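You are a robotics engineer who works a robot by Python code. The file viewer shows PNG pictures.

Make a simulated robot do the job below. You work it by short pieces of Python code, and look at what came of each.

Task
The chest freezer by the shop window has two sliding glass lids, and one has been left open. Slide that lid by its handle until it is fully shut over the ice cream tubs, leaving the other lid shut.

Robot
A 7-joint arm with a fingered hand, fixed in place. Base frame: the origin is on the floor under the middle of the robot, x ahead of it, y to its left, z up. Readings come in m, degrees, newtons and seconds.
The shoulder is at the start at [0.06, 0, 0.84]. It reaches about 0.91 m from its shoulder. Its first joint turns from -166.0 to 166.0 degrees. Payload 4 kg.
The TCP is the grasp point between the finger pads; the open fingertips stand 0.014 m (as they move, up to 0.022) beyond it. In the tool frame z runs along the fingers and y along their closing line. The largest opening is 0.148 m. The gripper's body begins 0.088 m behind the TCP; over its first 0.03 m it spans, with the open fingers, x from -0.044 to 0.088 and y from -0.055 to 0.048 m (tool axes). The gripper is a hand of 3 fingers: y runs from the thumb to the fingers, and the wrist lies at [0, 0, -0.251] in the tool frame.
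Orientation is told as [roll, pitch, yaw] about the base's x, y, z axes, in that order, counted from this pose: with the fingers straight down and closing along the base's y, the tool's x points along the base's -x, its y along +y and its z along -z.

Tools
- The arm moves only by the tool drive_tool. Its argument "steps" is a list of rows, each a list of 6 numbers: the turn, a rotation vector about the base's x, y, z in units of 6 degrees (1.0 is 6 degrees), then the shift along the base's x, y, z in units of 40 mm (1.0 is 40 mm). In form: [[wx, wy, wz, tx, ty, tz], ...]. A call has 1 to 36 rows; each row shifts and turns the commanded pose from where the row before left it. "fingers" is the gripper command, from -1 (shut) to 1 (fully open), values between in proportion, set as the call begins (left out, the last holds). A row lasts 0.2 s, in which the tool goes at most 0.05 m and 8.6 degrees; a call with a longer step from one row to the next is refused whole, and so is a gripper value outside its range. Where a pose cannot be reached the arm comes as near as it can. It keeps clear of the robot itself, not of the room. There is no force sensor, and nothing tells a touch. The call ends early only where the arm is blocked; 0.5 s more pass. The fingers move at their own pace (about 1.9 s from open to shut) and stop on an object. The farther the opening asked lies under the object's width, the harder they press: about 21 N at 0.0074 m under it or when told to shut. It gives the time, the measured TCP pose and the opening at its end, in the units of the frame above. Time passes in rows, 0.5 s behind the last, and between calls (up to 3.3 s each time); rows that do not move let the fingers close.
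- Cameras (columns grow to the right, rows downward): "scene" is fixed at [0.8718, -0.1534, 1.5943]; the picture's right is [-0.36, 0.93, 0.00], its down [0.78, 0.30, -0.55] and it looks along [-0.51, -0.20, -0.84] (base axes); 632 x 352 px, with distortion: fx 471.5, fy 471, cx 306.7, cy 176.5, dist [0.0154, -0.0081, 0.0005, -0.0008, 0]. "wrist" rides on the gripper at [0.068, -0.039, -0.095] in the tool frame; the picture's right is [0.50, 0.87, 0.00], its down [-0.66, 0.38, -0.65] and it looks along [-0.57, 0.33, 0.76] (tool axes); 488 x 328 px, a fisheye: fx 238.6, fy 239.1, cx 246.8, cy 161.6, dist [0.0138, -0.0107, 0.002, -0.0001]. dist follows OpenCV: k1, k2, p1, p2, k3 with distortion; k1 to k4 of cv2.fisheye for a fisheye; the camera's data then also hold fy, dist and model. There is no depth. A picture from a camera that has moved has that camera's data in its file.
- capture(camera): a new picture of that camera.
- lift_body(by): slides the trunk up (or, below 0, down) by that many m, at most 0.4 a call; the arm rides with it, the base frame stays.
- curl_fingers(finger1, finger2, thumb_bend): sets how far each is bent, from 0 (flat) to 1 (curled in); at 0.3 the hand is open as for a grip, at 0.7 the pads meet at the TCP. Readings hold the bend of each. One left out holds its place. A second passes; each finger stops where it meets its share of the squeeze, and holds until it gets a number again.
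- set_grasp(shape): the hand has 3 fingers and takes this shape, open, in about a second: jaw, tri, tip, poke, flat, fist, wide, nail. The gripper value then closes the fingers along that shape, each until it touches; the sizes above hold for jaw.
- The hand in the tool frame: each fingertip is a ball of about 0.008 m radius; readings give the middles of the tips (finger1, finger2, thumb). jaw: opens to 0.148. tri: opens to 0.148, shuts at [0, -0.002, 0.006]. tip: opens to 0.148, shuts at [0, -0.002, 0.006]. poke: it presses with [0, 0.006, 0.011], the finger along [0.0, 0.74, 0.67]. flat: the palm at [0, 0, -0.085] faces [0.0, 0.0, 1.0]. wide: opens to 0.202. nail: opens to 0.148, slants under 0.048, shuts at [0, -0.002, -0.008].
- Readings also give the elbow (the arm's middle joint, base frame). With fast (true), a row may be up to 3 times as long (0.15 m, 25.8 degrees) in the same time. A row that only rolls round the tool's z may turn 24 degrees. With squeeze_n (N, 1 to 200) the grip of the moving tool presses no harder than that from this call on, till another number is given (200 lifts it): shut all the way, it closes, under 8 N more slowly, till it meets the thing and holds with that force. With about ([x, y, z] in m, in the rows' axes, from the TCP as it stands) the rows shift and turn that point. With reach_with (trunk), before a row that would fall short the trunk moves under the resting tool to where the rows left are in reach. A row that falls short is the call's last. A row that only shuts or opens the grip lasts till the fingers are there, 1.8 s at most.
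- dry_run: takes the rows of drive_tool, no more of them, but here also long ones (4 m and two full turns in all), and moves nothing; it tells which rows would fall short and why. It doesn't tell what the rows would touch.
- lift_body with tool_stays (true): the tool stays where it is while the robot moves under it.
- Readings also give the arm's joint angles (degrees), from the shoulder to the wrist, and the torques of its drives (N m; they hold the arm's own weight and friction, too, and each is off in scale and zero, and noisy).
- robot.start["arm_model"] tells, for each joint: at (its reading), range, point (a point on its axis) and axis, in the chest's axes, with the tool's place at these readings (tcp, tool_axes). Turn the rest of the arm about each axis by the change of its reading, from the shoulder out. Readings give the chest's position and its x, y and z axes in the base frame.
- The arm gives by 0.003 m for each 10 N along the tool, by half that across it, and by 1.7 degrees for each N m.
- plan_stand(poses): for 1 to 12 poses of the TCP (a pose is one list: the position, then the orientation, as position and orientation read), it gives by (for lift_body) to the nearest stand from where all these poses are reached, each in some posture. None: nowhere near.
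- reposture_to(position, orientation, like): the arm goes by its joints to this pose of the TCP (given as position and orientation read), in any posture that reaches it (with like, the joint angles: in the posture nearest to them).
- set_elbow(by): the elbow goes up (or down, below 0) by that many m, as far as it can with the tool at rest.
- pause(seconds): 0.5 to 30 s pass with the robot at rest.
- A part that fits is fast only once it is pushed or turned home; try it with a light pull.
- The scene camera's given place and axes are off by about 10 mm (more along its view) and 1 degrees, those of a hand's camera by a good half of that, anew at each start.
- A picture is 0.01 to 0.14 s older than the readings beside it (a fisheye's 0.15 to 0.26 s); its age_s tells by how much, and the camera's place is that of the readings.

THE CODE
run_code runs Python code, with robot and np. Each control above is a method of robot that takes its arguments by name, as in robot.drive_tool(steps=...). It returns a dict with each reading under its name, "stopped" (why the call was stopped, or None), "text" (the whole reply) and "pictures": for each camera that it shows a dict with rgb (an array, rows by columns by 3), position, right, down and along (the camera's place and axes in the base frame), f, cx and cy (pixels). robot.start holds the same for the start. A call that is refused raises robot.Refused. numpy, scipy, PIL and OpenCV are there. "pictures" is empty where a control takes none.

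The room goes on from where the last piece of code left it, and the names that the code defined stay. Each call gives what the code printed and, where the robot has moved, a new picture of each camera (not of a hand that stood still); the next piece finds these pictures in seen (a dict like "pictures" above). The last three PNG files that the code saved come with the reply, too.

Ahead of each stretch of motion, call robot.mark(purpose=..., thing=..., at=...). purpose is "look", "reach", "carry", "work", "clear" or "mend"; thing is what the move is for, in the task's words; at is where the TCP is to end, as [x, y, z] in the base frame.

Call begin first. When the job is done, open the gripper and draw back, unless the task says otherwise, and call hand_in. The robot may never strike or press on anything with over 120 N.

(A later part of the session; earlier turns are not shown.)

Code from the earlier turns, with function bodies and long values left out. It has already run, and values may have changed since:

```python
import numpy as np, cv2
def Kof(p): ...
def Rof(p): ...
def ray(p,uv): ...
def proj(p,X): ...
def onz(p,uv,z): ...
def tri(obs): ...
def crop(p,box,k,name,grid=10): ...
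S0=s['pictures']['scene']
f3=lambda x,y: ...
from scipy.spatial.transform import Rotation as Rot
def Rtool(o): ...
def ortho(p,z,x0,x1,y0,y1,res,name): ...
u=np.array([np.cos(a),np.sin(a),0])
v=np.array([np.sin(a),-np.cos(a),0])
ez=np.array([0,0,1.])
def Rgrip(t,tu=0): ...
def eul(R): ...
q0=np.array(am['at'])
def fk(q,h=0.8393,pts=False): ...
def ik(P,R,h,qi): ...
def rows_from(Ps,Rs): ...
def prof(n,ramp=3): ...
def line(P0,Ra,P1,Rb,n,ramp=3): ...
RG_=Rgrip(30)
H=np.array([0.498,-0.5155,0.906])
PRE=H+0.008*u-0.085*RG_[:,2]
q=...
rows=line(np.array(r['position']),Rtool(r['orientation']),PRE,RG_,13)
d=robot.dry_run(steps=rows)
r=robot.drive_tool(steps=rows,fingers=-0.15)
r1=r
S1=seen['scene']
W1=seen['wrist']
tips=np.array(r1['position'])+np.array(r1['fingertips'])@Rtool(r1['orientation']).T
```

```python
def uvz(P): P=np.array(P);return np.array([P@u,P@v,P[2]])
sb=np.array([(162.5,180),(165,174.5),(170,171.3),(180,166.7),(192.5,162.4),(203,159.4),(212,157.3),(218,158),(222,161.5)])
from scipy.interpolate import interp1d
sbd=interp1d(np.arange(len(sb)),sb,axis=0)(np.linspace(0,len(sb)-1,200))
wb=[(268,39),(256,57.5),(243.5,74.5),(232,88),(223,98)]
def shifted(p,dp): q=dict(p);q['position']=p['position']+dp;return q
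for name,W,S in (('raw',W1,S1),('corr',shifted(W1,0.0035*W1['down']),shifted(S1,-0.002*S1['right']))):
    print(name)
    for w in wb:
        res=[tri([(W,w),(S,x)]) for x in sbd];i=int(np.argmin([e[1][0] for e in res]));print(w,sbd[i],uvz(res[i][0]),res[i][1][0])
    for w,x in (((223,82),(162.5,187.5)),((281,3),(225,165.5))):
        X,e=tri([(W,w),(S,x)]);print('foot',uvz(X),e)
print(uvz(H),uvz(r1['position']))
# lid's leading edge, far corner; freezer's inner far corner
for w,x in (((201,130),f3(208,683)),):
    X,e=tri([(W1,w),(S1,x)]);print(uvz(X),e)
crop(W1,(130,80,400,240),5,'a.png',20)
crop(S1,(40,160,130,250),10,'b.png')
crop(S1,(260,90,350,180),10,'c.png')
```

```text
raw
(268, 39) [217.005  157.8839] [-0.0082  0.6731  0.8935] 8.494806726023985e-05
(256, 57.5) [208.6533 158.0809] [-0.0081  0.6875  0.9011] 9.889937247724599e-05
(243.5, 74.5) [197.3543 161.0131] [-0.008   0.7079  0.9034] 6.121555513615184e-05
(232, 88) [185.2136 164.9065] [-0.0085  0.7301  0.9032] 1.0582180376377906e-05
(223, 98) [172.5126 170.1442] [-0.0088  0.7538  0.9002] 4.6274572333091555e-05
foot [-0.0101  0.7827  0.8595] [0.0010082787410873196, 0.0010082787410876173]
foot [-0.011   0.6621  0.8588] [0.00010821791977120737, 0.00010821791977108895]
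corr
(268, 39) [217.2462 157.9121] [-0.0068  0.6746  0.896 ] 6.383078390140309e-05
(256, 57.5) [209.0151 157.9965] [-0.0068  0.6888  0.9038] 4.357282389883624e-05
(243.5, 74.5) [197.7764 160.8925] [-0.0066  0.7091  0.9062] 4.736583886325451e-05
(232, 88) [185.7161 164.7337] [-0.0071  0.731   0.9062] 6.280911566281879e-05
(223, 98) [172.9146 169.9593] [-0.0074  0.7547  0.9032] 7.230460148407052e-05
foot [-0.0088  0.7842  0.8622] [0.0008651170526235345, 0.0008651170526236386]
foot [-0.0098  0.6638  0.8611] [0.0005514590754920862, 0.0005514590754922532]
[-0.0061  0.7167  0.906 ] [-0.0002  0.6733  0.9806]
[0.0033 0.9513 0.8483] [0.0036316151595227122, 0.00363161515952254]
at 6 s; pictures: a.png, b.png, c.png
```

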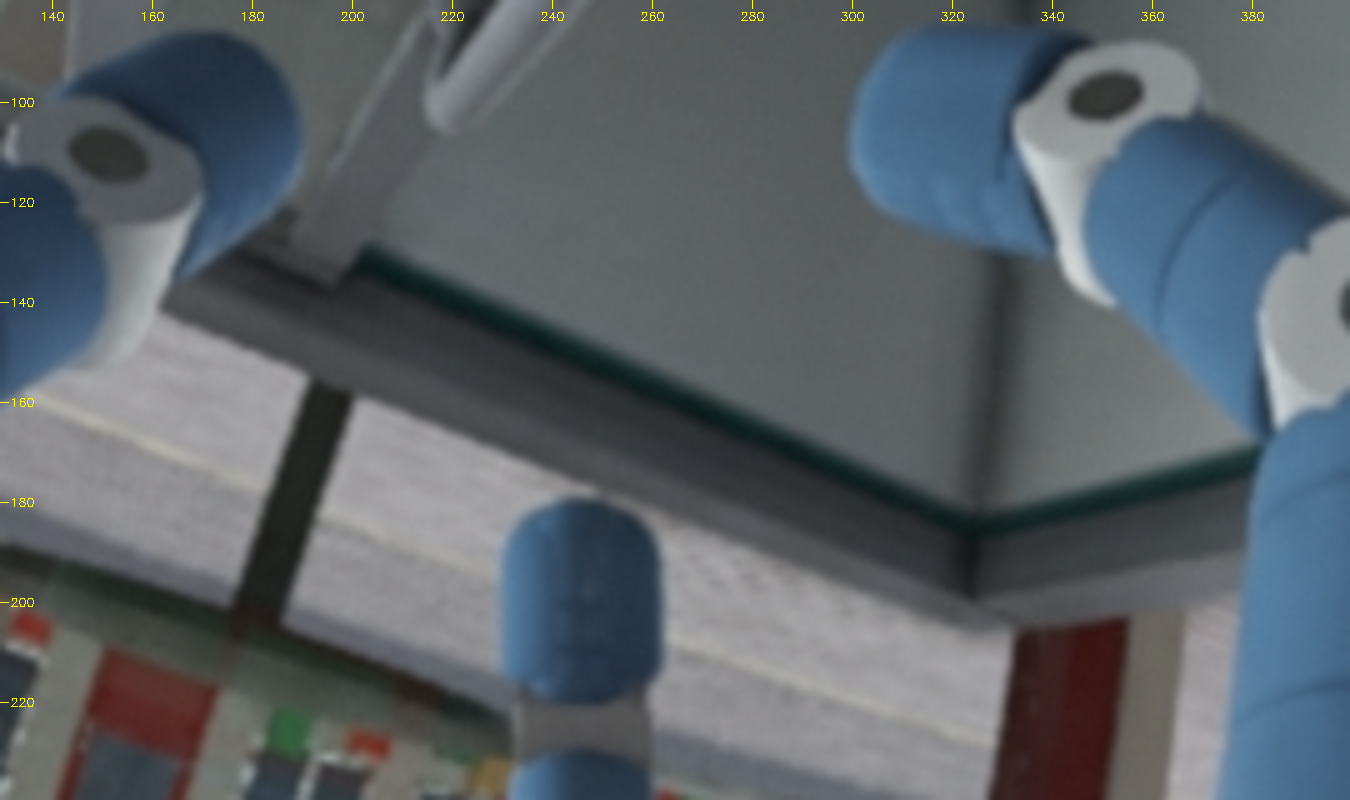

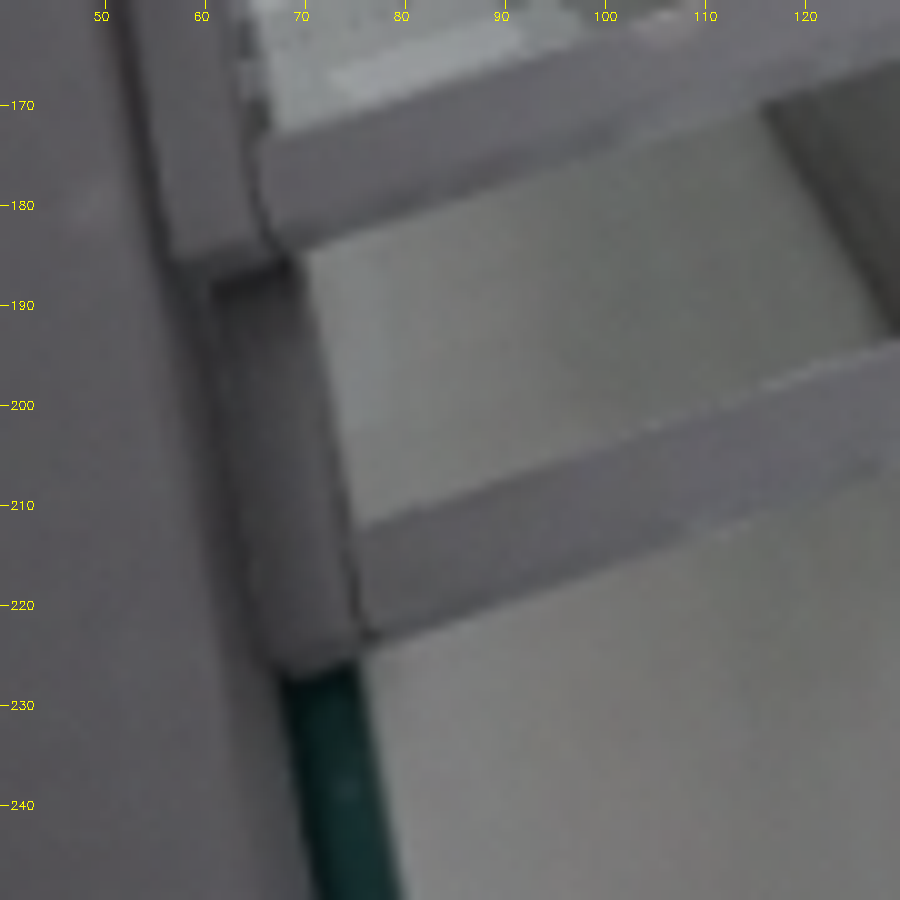

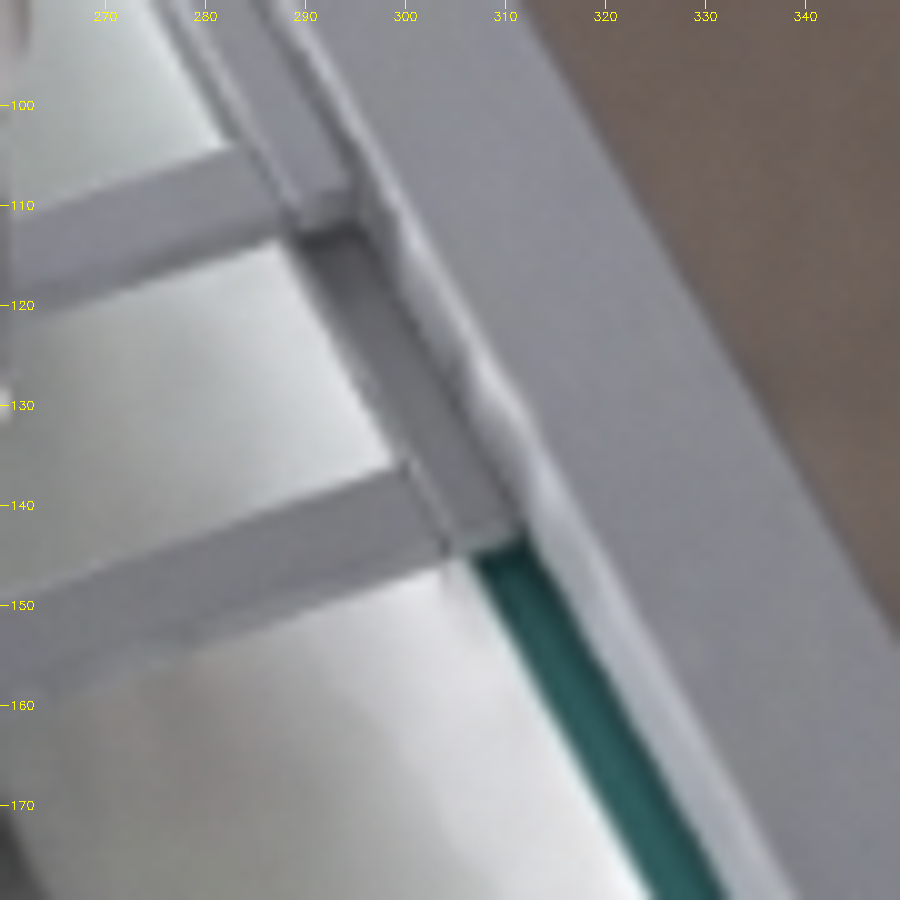

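```python
Rt=Rtool(r1['orientation']);Pt=np.array(r1['position'])
rad=np.array([np.cos(np.radians(30)),np.sin(np.radians(30)),0]);nrm=np.array([-rad[1],rad[0],0])
for p,uv,off in ((S1,(254.5,129),0.011),(S1,(243,141),0.01),(W1,(409,139),-0.011),(W1,(351,99),-0.01)):
    o=Rt.T@(p['position']-Pt);d=Rt.T@ray(p,uv);t=(off-o@nrm)/(d@nrm);X=o+t*d;print(X@rad,X[2])
for t,tu in ((30,0),(25,8),(24,10),(22,12),(20,15)):
    R=Rgrip(t,tu);B=-0.0073*u+0.712*v+0.905*ez
    G=B-R@np.array([0,-0.0045,0.0035])
    out=[]
    for k in (0,0.31):
        q,e=ik(G+k*u,R,1.04,np.array(r1['joint angles']));out.append((q.round(0),round(e,3)))
    print(t,tu,G,out)
    for name,(rr,zz) in dict(tip=(0.018,0.006),dj=(0.037,0.001),tip_rel=(0.03,0.006),dj_rel=(0.049,0.0)).items():
        print('   ',name,uvz(G+R@(rad*rr+[0,0,zz]))-uvz(B)*[1,1,0])
```

```text
0.061082627851389695 -0.04936315766532695
0.0543659568268992 -0.016364976026548794
0.06368235754125201 -0.04260947430904948
0.0559450522815605 -0.007952098238049501
30 0 [ 0.4958 -0.5085  0.908 ] [(array([  44.,   42.,   -9.,   80.,   17.,   29., -107.]), np.float64(0.0)), (array([  8.,  55., -24.,  59.,   9.,  41., -67.]), np.float64(0.0))]
    tip [ 0.0135 -0.0122  0.895 ]
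    dj [ 0.023  -0.029   0.8911]
    tip_rel [ 0.0195 -0.0212  0.8898]
    dj_rel [ 0.029  -0.0385  0.8868]
25 8 [ 0.4957 -0.5091  0.9088] [(array([  50.,   45.,   -5.,   72.,   22.,   40., -110.]), np.float64(0.0)), (array([ 16.,  54., -16.,  57.,  14.,  44., -73.]), np.float64(0.0))]
    tip [ 0.0146 -0.0131  0.8981]
    dj [ 0.0243 -0.0301  0.897 ]
    tip_rel [ 0.0212 -0.0225  0.8946]
    dj_rel [ 0.0308 -0.0399  0.8944]
24 10 [ 0.4956 -0.5092  0.9089] [(array([  52.,   46.,   -4.,   71.,   23.,   43., -111.]), np.float64(0.0)), (array([ 17.,  54., -14.,  56.,  16.,  45., -74.]), np.float64(0.0))]
    tip [ 0.0148 -0.0132  0.8989]
    dj [ 0.0245 -0.0303  0.8984]
    tip_rel [ 0.0214 -0.0227  0.8957]
    dj_rel [ 0.031  -0.0402  0.8962]
22 12 [ 0.4956 -0.5094  0.9091] [(array([  53.,   48.,   -4.,   67.,   24.,   47., -111.]), np.float64(0.0)), (array([ 20.,  55., -12.,  54.,  17.,  47., -75.]), np.float64(0.0))]
    tip [ 0.0149 -0.0135  0.8998]
    dj [ 0.0245 -0.0306  0.9003]
    tip_rel [ 0.0216 -0.0232  0.8973]
    dj_rel [ 0.031  -0.0407  0.8987]
20 15 [ 0.4955 -0.5096  0.9093] [(array([  55.,   50.,   -3.,   63.,   25.,   52., -111.]), np.float64(0.0)), (array([ 22.,  56.,  -9.,  52.,  19.,  50., -77.]), np.float64(0.0))]
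    tip [ 0.015  -0.0138  0.9011]
    dj [ 0.0244 -0.031   0.9026]
    tip_rel [ 0.0217 -0.0236  0.8992]
    dj_rel [ 0.0309 -0.0411  0.9017]
at 6 s; pictures: none, as the robot has not moved
```

```python
RG2=Rgrip(25,8)
B=-0.0073*u+0.712*v+0.905*ez
G=B-RG2@np.array([0,-0.0045,0.0035])+0.0005*u-0.0005*ez
robot.mark(purpose='reach',thing='handle of the open lid',at=[float(x) for x in G])
rows=line(PRE,RG_,G,RG2,6,2)
r=robot.drive_tool(steps=rows);print(r['text']);r2=r;print(G,eul(RG2))
```

```text
clock: 8.2
position: [0.4944, -0.5092, 0.9101]
orientation: [8.5, -24.6, -49.2]
finger_gap: 0.0626
shape: jaw
bend: [0.53, 0.53, 0.53]
fingertips: [[0.0337, 0.0187, 0.0063], [-0.0343, 0.0191, 0.0053], [-0.0003, -0.0385, 0.0054]]
joint angles: [50.4, 45.0, -5.1, 72.5, 21.7, 40.5, -109.9]
joint torques: [0.54, -21.49, -0.01, -7.47, 0.14, -0.58, -0.08]
elbow: [0.2261, -0.202, 1.2524]
joints allow a turn about the tool's z of: [300.0, -100.0]
trunk travel left (down, up): [-0.475, 0.115]
chest position: [-0.0006, -0.0, 1.0394]
chest axes: [[1.0, 0.0, -0.0001], [0.0, 1.0, 0.0], [0.0001, 0.0, 1.0]]
[ 0.496  -0.5087  0.9083] [  8.8146 -24.7403 -49.2131]
at 8 s; pictures: scene, wrist
```

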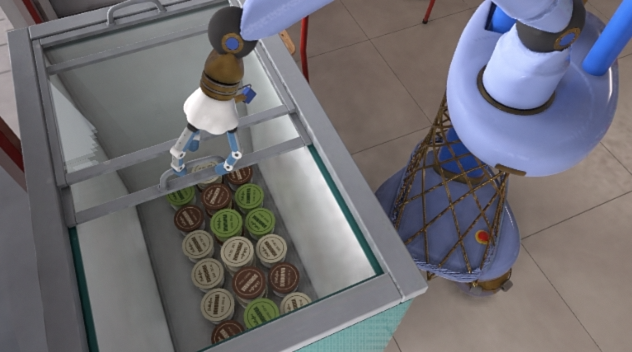

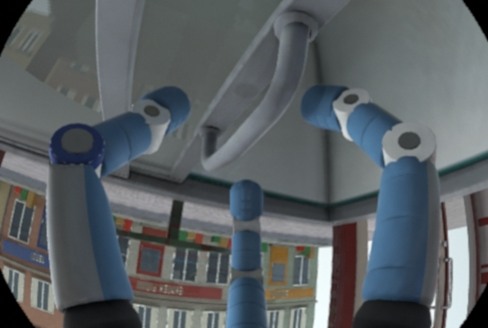

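```python
S2=seen['scene'];W2=seen['wrist']
crop(W2,(140,0,380,220),5,'a.png',20)
crop(S2,(150,100,270,200),10,'b.png')
wb2=[(291,60),(284,85),(268,112),(248,135),(228,154)]
for name,W,S in (('raw',W2,S1),('corr',shifted(W2,0.0035*W2['down']),shifted(S1,-0.002*S1['right']))):
    print(name)
    for w in wb2:
        res=[tri([(W,w),(S,x)]) for x in sbd];i=int(np.argmin([e[1][0] for e in res]));print(w,sbd[i],uvz(res[i][0]),res[i][1][0])
    for w,x in (((210,131),(162.5,187.5)),((295,24),(225,165.5))):
        X,e=tri([(W,w),(S,x)]);print('foot',uvz(X),e)
tips=np.array(r2['position'])+np.array(r2['fingertips'])@Rtool(r2['orientation']).T
print([uvz(t) for t in tips],proj(S2,tips))
```

```text
raw
(291, 60) [221.8392 161.3593] [-0.008   0.6662  0.8787] 3.1761090956193054e-05
(284, 85) [218.3015 158.2638] [-0.0085  0.6709  0.8906] 1.6277290071076656e-05
(268, 112) [211.5477 157.4055] [-0.0093  0.6821  0.8986] 6.65285438748075e-05
(248, 135) [201.5754 159.807 ] [-0.0092  0.7003  0.9014] 6.239429134053584e-05
(228, 154) [188.2286 163.8693] [-0.0093  0.7246  0.9024] 7.814458618536952e-05
foot [-0.0087  0.7818  0.8589] [0.0007678235326707615, 0.0007678235326707644]
foot [-0.0101  0.661   0.859 ] [0.001409187867390929, 0.0014091878673910794]
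corr
(291, 60) [222.  161.5] [-0.0067  0.668   0.881 ] 8.447740638282322e-05
(284, 85) [218.4623 158.4045] [-0.0071  0.6728  0.893 ] 1.2617646203784345e-05
(268, 112) [211.9095 157.3211] [-0.008   0.6835  0.9013] 8.386198248463369e-05
(248, 135) [201.5754 159.807 ] [-0.0079  0.7022  0.9041] 5.116902290719592e-05
(228, 154) [187.7261 164.0422] [-0.008   0.7273  0.905 ] 8.009965639197935e-05
foot [-0.0076  0.7835  0.8617] [0.0006788976500760626, 0.0006788976500762183]
foot [-0.009   0.6628  0.8614] [0.0016973256364721256, 0.001697325636472148]
[array([0.017 , 0.6818, 0.8929]), array([0.0133, 0.7431, 0.9222]), array([-0.0418,  0.7122,  0.9002])] [[216.5605 170.1743]
 [178.7991 170.7411]
 [190.2757 148.9055]]
at 8 s; pictures: a.png, b.png
```

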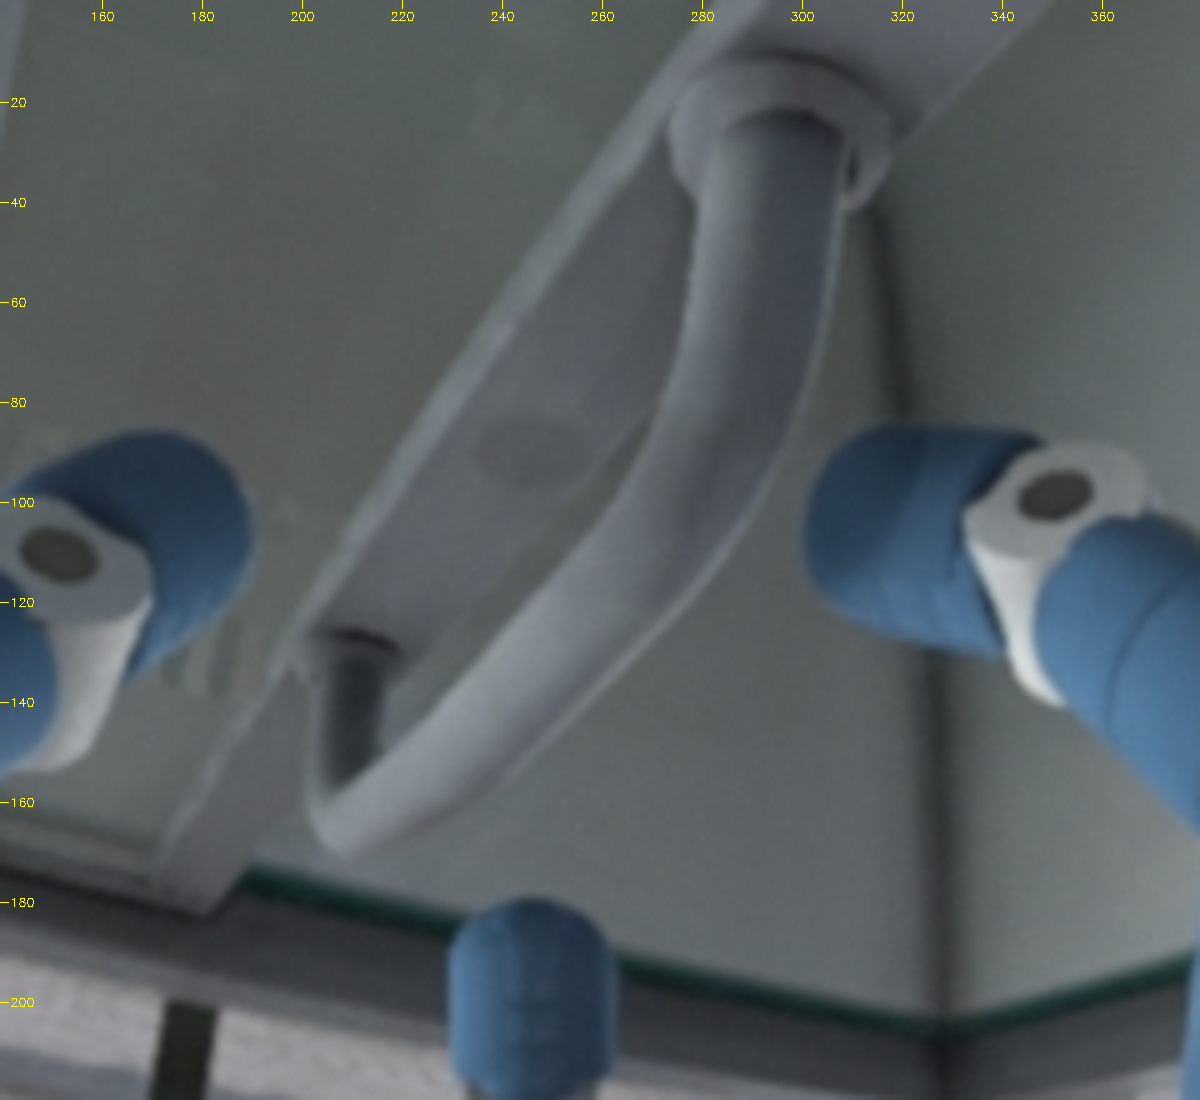

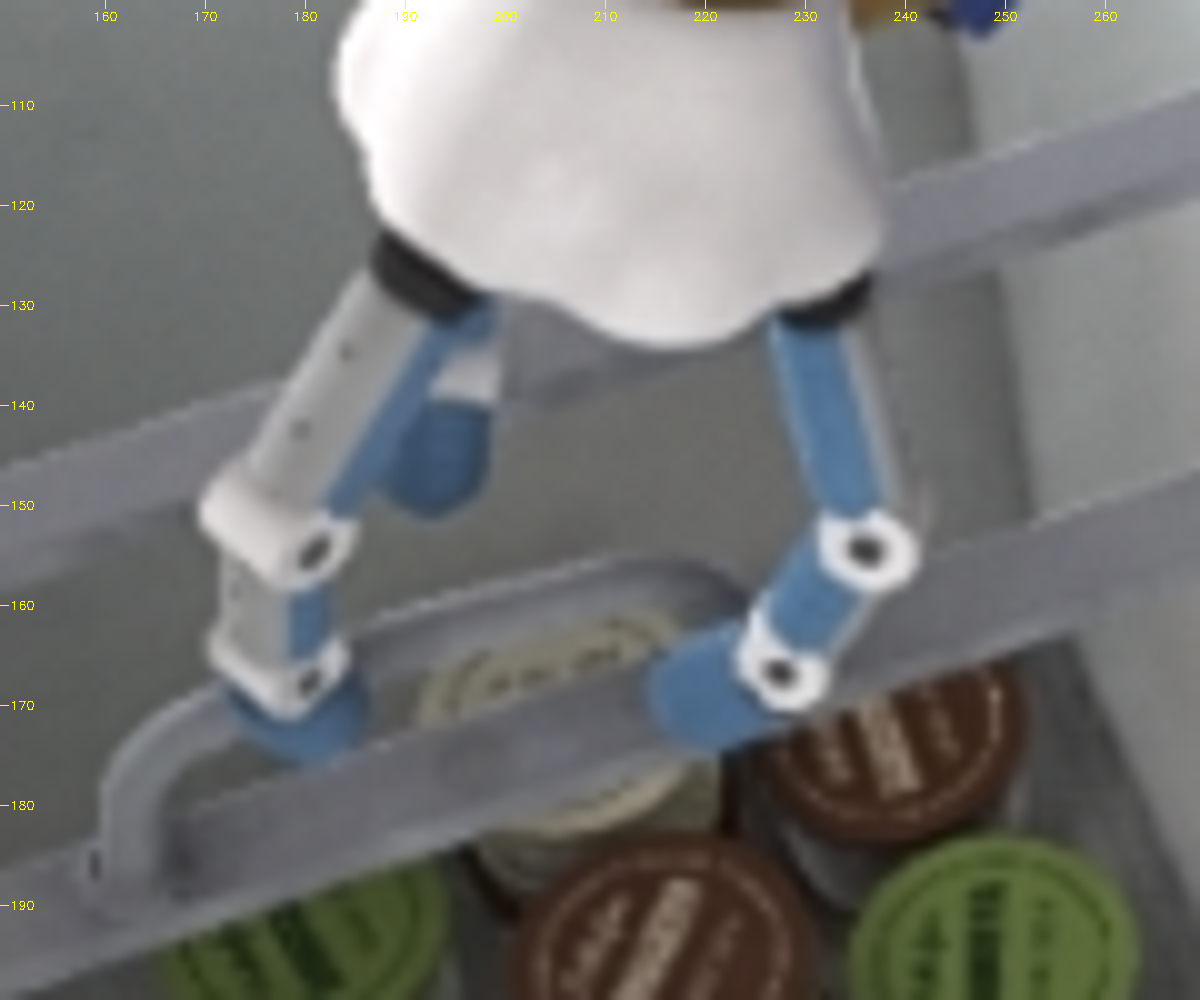

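```python
G2=G-0.002*ez
robot.mark(purpose='reach',thing='handle of the open lid',at=[float(x) for x in G2])
r=robot.drive_tool(steps=[[0,0,0,0,0,-0.05],[0]*6,[0]*6,[0]*6],fingers=-1);print(r['text']);r3=r
tips=np.array(r['position'])+np.array(r['fingertips'])@Rtool(r['orientation']).T
print([uvz(t) for t in tips])
```

```text
clock: 9.4
position: [0.494, -0.5095, 0.9075]
orientation: [8.5, -24.7, -49.2]
finger_gap: 0.0349
shape: jaw
bend: [0.6, 0.6, 0.61]
fingertips: [[0.0229, 0.0143, 0.0062], [-0.0233, 0.0129, 0.0058], [-0.0001, -0.0243, 0.0059]]
joint angles: [50.4, 45.1, -5.1, 72.6, 21.7, 40.2, -109.9]
joint torques: [0.59, -20.92, -0.09, -7.81, 0.12, -0.42, -0.02]
elbow: [0.2241, -0.2047, 1.2507]
joints allow a turn about the tool's z of: [300.0, -100.0]
trunk travel left (down, up): [-0.475, 0.115]
chest position: [-0.0006, -0.0001, 1.0394]
chest axes: [[1.0, 0.0, -0.0001], [0.0, 1.0, 0.0001], [0.0001, -0.0001, 1.0]]
[array([0.0115, 0.6915, 0.8943]), array([0.0074, 0.7332, 0.9138]), array([-0.0281,  0.7122,  0.899 ])]
at 9 s; pictures: scene, wrist
```

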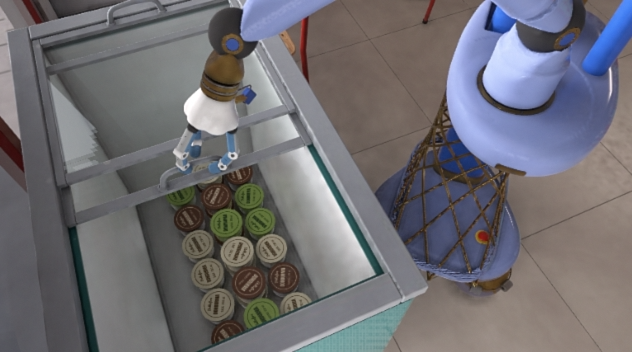

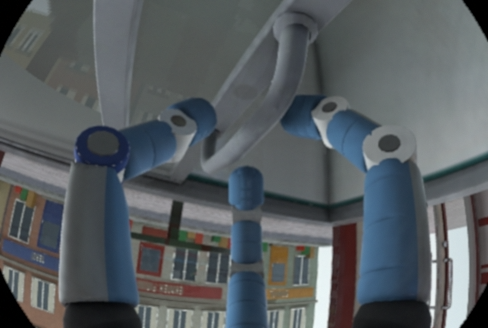

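```python
c=robot.capture(camera='wrist');print(c['text'])
W3=c['pictures']['wrist'];crop(W3,(140,20,380,230),5,'a.png',20)
```

```text
taken
at 10 s; pictures: a.png
```

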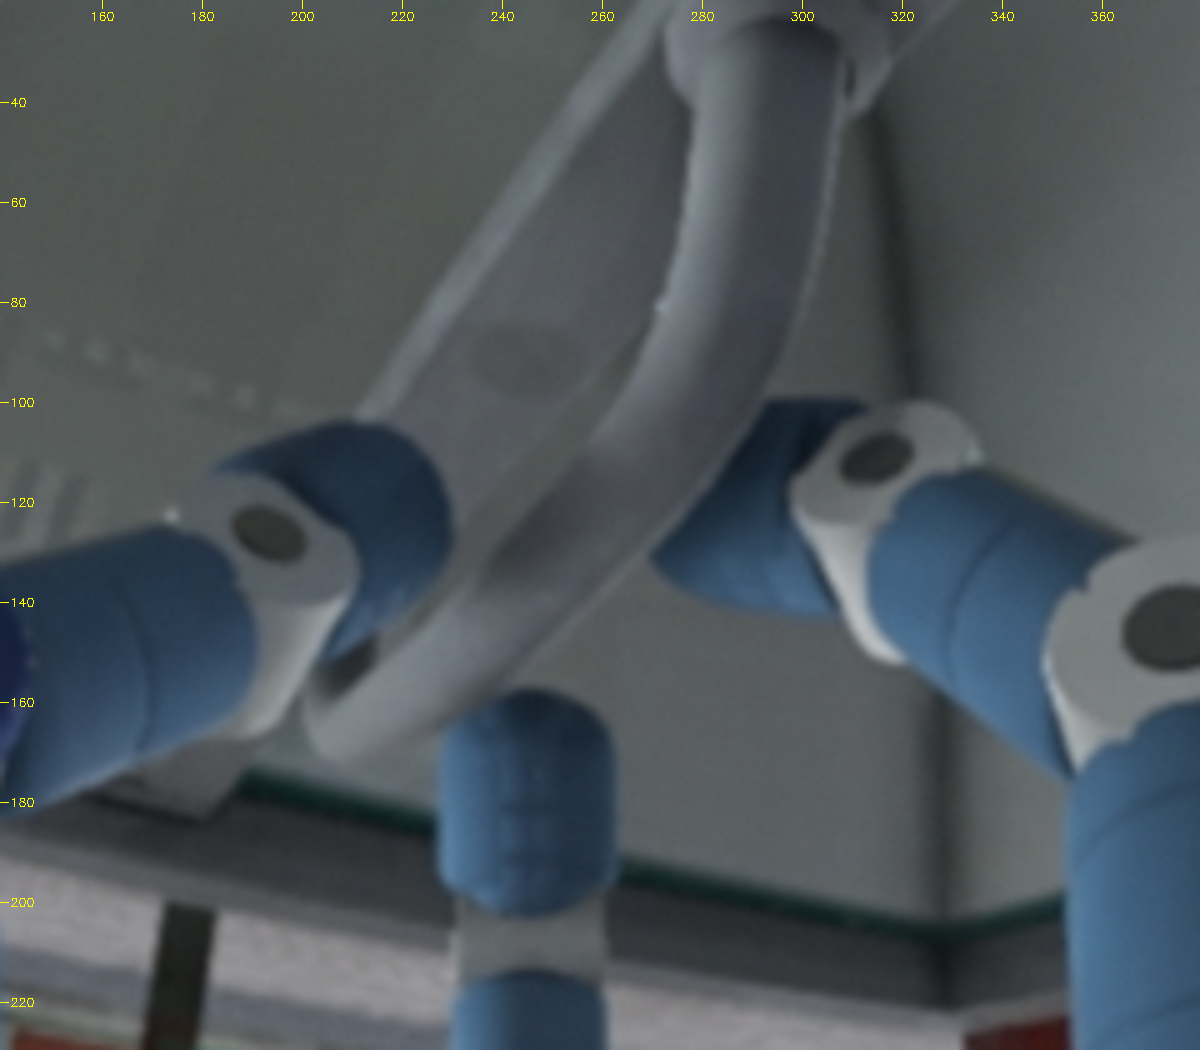

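```python
r=robot.pause(seconds=0.5);print(r['text']);r3=r
tips=np.array(r['position'])+np.array(r['fingertips'])@Rtool(r['orientation']).T
print([uvz(t) for t in tips])
c=robot.capture(camera='wrist')
W3=c['pictures']['wrist'];crop(W3,(140,20,380,230),5,'a.png',20)
```

```text
clock: 10.4
position: [0.4952, -0.509, 0.9079]
orientation: [8.5, -24.7, -49.0]
finger_gap: 0.0162
shape: jaw
bend: [0.69, 0.71, 0.66]
fingertips: [[0.0093, 0.0088, 0.0029], [-0.0076, 0.0076, 0.0019], [-0.0001, -0.0127, 0.0049]]
joint angles: [50.4, 45.2, -5.0, 72.6, 21.7, 40.1, -110.0]
joint torques: [1.91, -21.22, -0.91, -7.87, -0.04, -0.67, 0.03]
elbow: [0.2241, -0.2047, 1.2507]
trunk travel left (down, up): [-0.475, 0.115]
chest position: [-0.0004, -0.0001, 1.0394]
chest axes: [[1.0, 0.0002, -0.0003], [-0.0002, 1.0, 0.0001], [0.0003, -0.0001, 1.0]]
[array([0.006 , 0.7029, 0.9026]), array([0.0038, 0.7178, 0.9104]), array([-0.0156,  0.7123,  0.9018])]
at 10 s; pictures: scene, wrist, a.png
```

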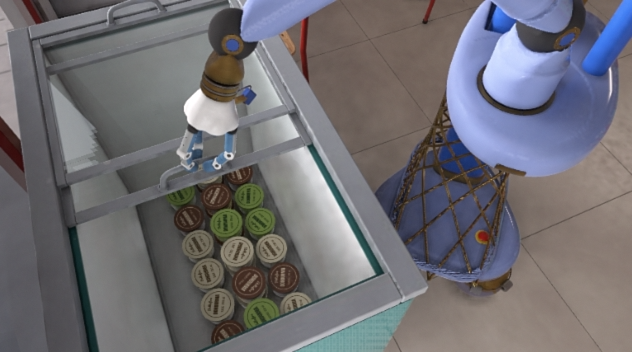

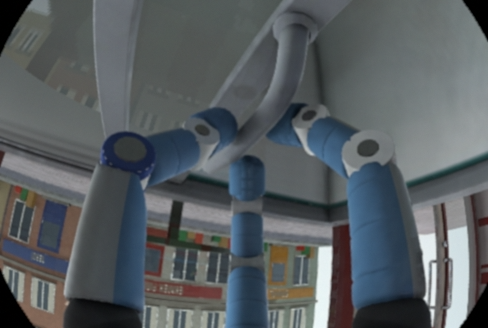

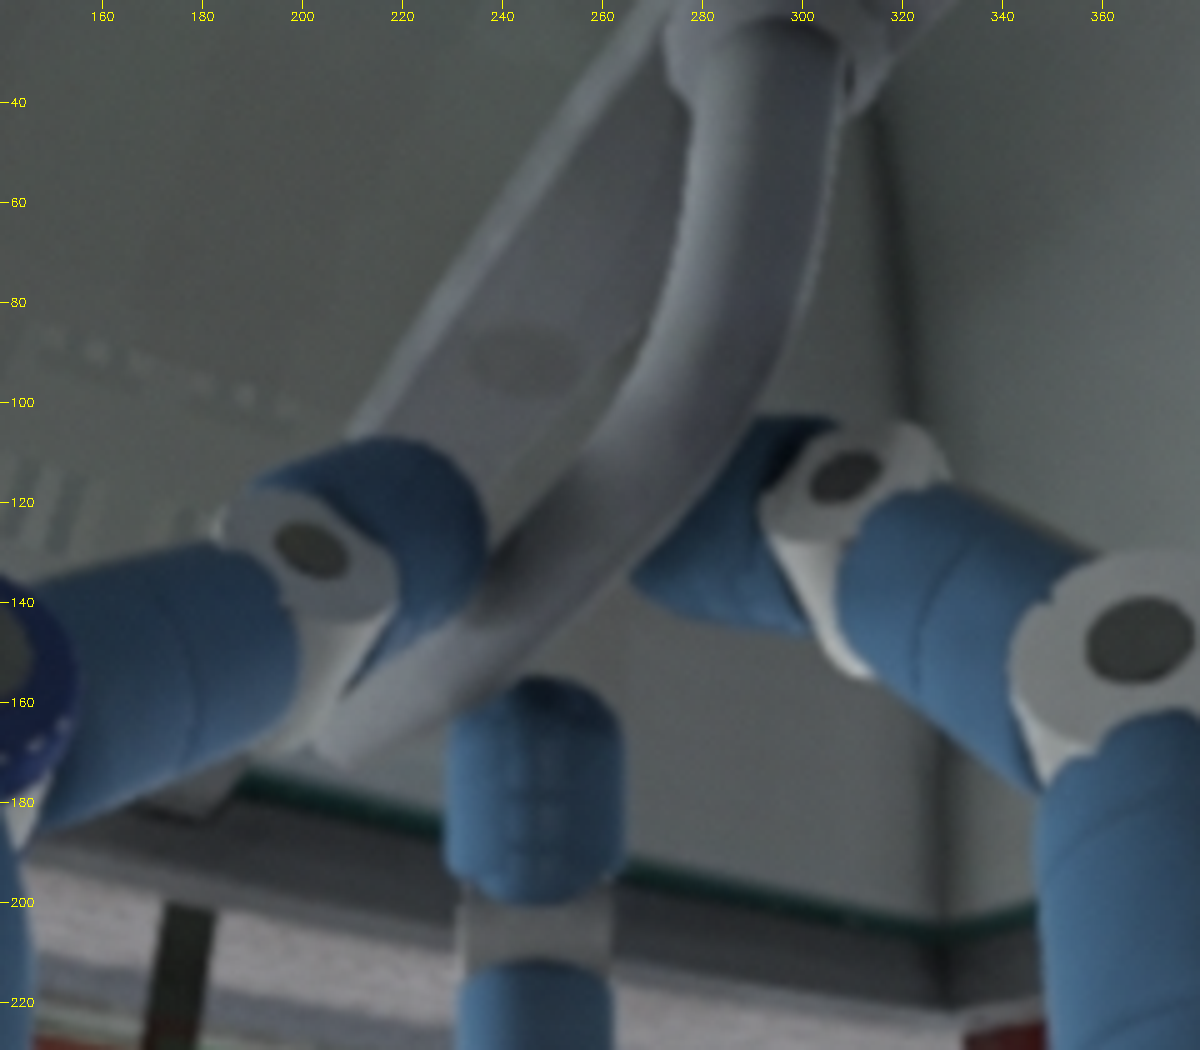

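```python
G3=G2+0.28*u
robot.mark(purpose='work',thing='open lid, by its handle',at=[float(x) for x in G3])
rows=line(G2,RG2,G3,RG2,16,3)
d=robot.dry_run(steps=rows+[[0,0,0]+[float(x) for x in u*0.03/0.04]]);print(d['text'])
if 'every row is in reach' in d['text']:
    r=robot.drive_tool(steps=rows);print(r['text']);r4=r
    tips=np.array(r['position'])+np.array(r['fingertips'])@Rtool(r['orientation']).T
    print([uvz(t) for t in tips],uvz(r['position']),uvz(G3))
```

```text
every row is in reach
fingertips at the last pose, as now bent (base frame): [[0.719, -0.28, 0.902], [0.727, -0.292, 0.909], [0.709, -0.302, 0.901]]
clock: 14.1
position: [0.6928, -0.312, 0.9078]
orientation: [8.3, -24.6, -49.2]
finger_gap: 0.0153
shape: jaw
bend: [0.71, 0.71, 0.65]
fingertips: [[0.0091, 0.0059, 0.0032], [-0.0061, 0.0051, 0.0022], [0.0004, -0.0145, 0.0054]]
joint angles: [17.6, 51.8, -15.8, 61.7, 15.3, 42.3, -76.4]
joint torques: [0.39, -21.8, -1.0, -9.01, 0.17, -2.16, -0.17]
elbow: [0.3304, -0.0945, 1.2187]
joints allow a turn about the tool's z of: [270.0, -120.0]
trunk travel left (down, up): [-0.475, 0.115]
chest position: [0.0009, 0.0006, 1.0401]
chest axes: [[1.0, 0.0, 0.0005], [0.0, 1.0, -0.0003], [-0.0005, 0.0003, 1.0]]
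[array([0.2822, 0.7012, 0.9019]), array([0.2804, 0.7146, 0.909 ]), array([0.2617, 0.71  , 0.9009])] [0.2755 0.7081 0.9078] [0.2772 0.7105 0.9063]
at 14 s; pictures: scene, wrist
```

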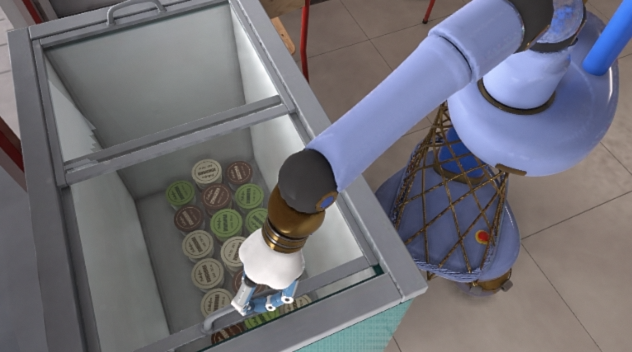

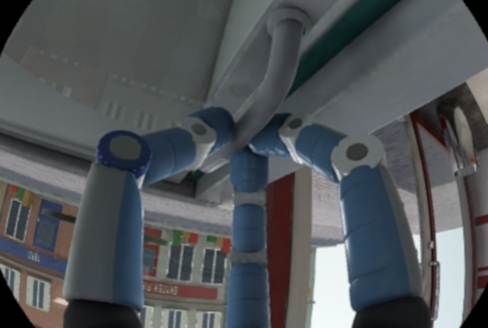

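```python
S4=seen['scene'];W4=seen['wrist']
crop(S4,(290,230,410,330),10,'a.png')
crop(W4,(170,0,430,220),5,'b.png',20)
crop(S4,(20,70,320,220),4,'c.png',20)
```

```text
at 14 s; pictures: a.png, b.png, c.png
```

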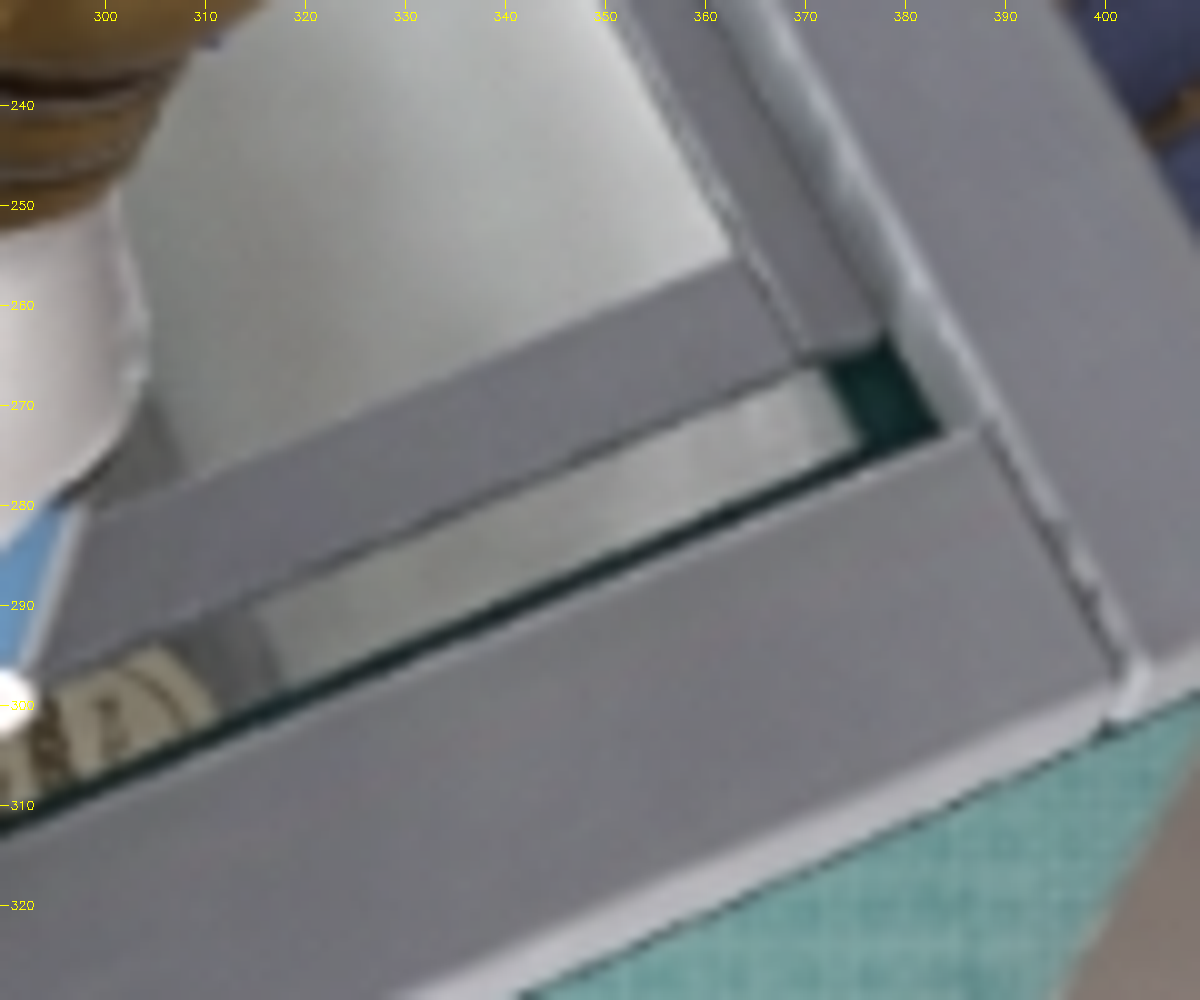

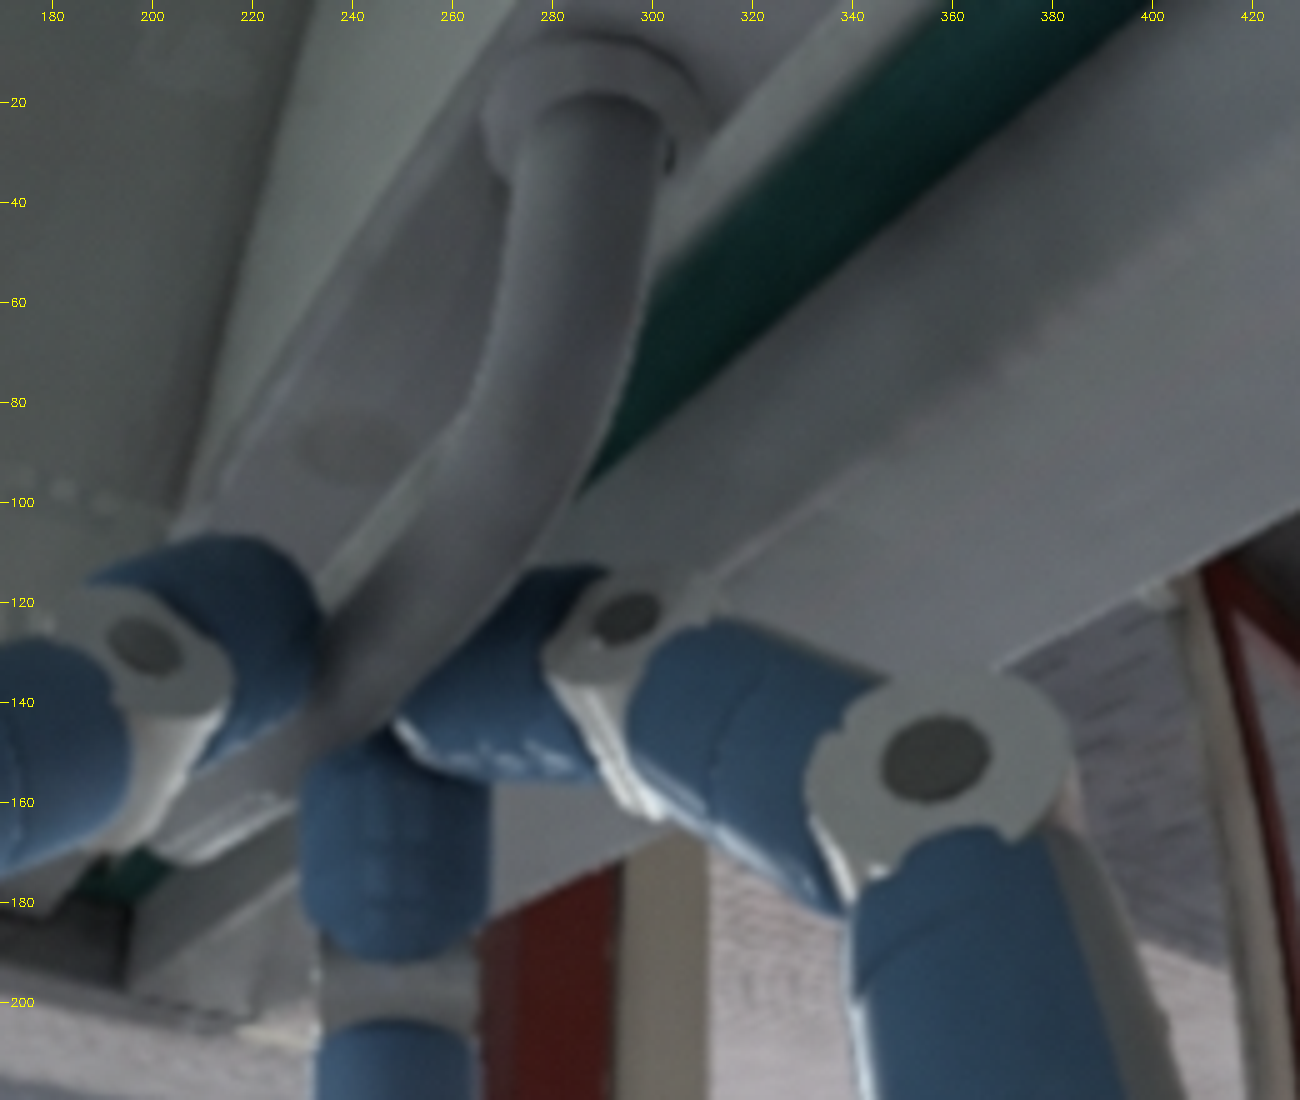

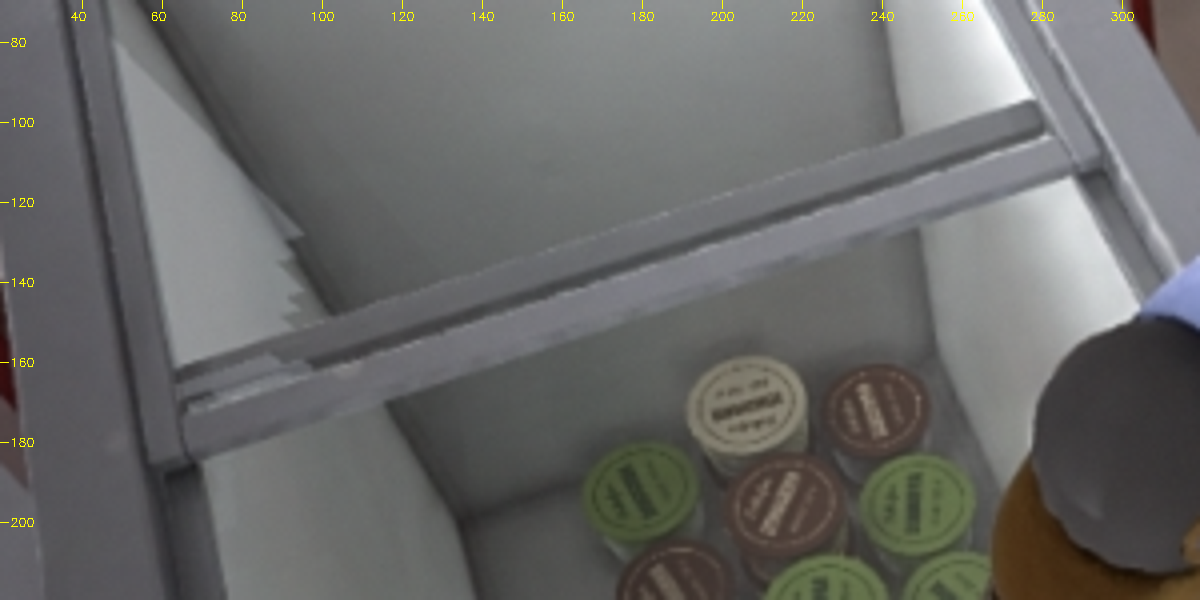

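```python
for n,p,uv,z in (('lid front top W',W4,(325,13),0.859),('lid rear top W',W4,(245,42),0.859),('rim foot W',W4,(340,47),0.848),('rim foot W',W4,(340,47),0.845),('rim top W',W4,(360,88),0.875),('rim top W',W4,(360,88),0.872),('rim outer W',W4,(400,116),0.872),
    ('lid front bottom S',S4,(340,278.3),0.850),('lid rear top S',S4,(340,264.7),0.860),('rim top S',S4,(340,292.3),0.874),('rim outer S',S4,(340,323.5),0.874),('lid rear top S0',S0,(280,142.7),0.860)):
    print(n,uvz(onz(p,uv,z)))
```

```text
lid front top W [0.2785 0.645  0.859 ]
lid rear top W [0.2562 0.6818 0.859 ]
rim foot W [0.3055 0.6613 0.848 ]
rim foot W [0.3075 0.6627 0.845 ]
rim top W [0.3147 0.6609 0.875 ]
rim top W [0.3177 0.6628 0.872 ]
rim outer W [0.3591 0.6618 0.872 ]
lid front bottom S [0.274  0.5569 0.85  ]
lid rear top S [0.2559 0.549  0.86  ]
rim top S [0.3025 0.5721 0.874 ]
rim outer S [0.3464 0.5931 0.874 ]
lid rear top S0 [-0.0194  0.5471  0.86  ]
at 14 s; pictures: none, as the robot has not moved
```

```python
G4=G3+0.029*u
robot.mark(purpose='work',thing='open lid, by its handle',at=[float(x) for x in G4])
rows=[[0,0,0]+[float(x) for x in u*d/0.04] for d in (0.005,0.008,0.007,0.005,0.004)]
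r=robot.drive_tool(steps=rows);print(r['text']);r5=r
tips=np.array(r['position'])+np.array(r['fingertips'])@Rtool(r['orientation']).T
print([uvz(t) for t in tips],uvz(r['position']),uvz(G4))
S5=robot.capture(camera='scene')['pictures']['scene'];W5=robot.capture(camera='wrist')['pictures']['wrist']
crop(S5,(290,230,410,330),10,'a.png')
crop(W5,(170,0,430,220),5,'b.png',20)
```

```text
clock: 15.4
position: [0.711, -0.2953, 0.908]
orientation: [8.3, -24.5, -49.2]
finger_gap: 0.0158
shape: jaw
bend: [0.71, 0.72, 0.65]
fingertips: [[0.0077, 0.0049, 0.003], [-0.0052, 0.004, 0.0024], [0.0007, -0.0166, 0.0064]]
joint angles: [15.5, 54.1, -16.6, 57.2, 14.4, 44.8, -72.9]
joint torques: [-4.31, -24.15, 0.41, -13.15, 0.68, -3.62, -0.1]
elbow: [0.3414, -0.0867, 1.2085]
joints allow a turn about the tool's z of: [260.0, -120.0]
trunk travel left (down, up): [-0.475, 0.115]
chest position: [-0.0013, -0.0001, 1.0396]
chest axes: [[1.0, -0.0006, 0.0011], [0.0006, 1.0, -0.0001], [-0.0011, 0.0001, 1.0]]
[array([0.3058, 0.7033, 0.9027]), array([0.3041, 0.7147, 0.9085]), array([0.2845, 0.7109, 0.8998])] [0.3001 0.709  0.908 ] [0.3062 0.7105 0.9063]
at 15 s; pictures: scene, wrist, a.png, b.png
```

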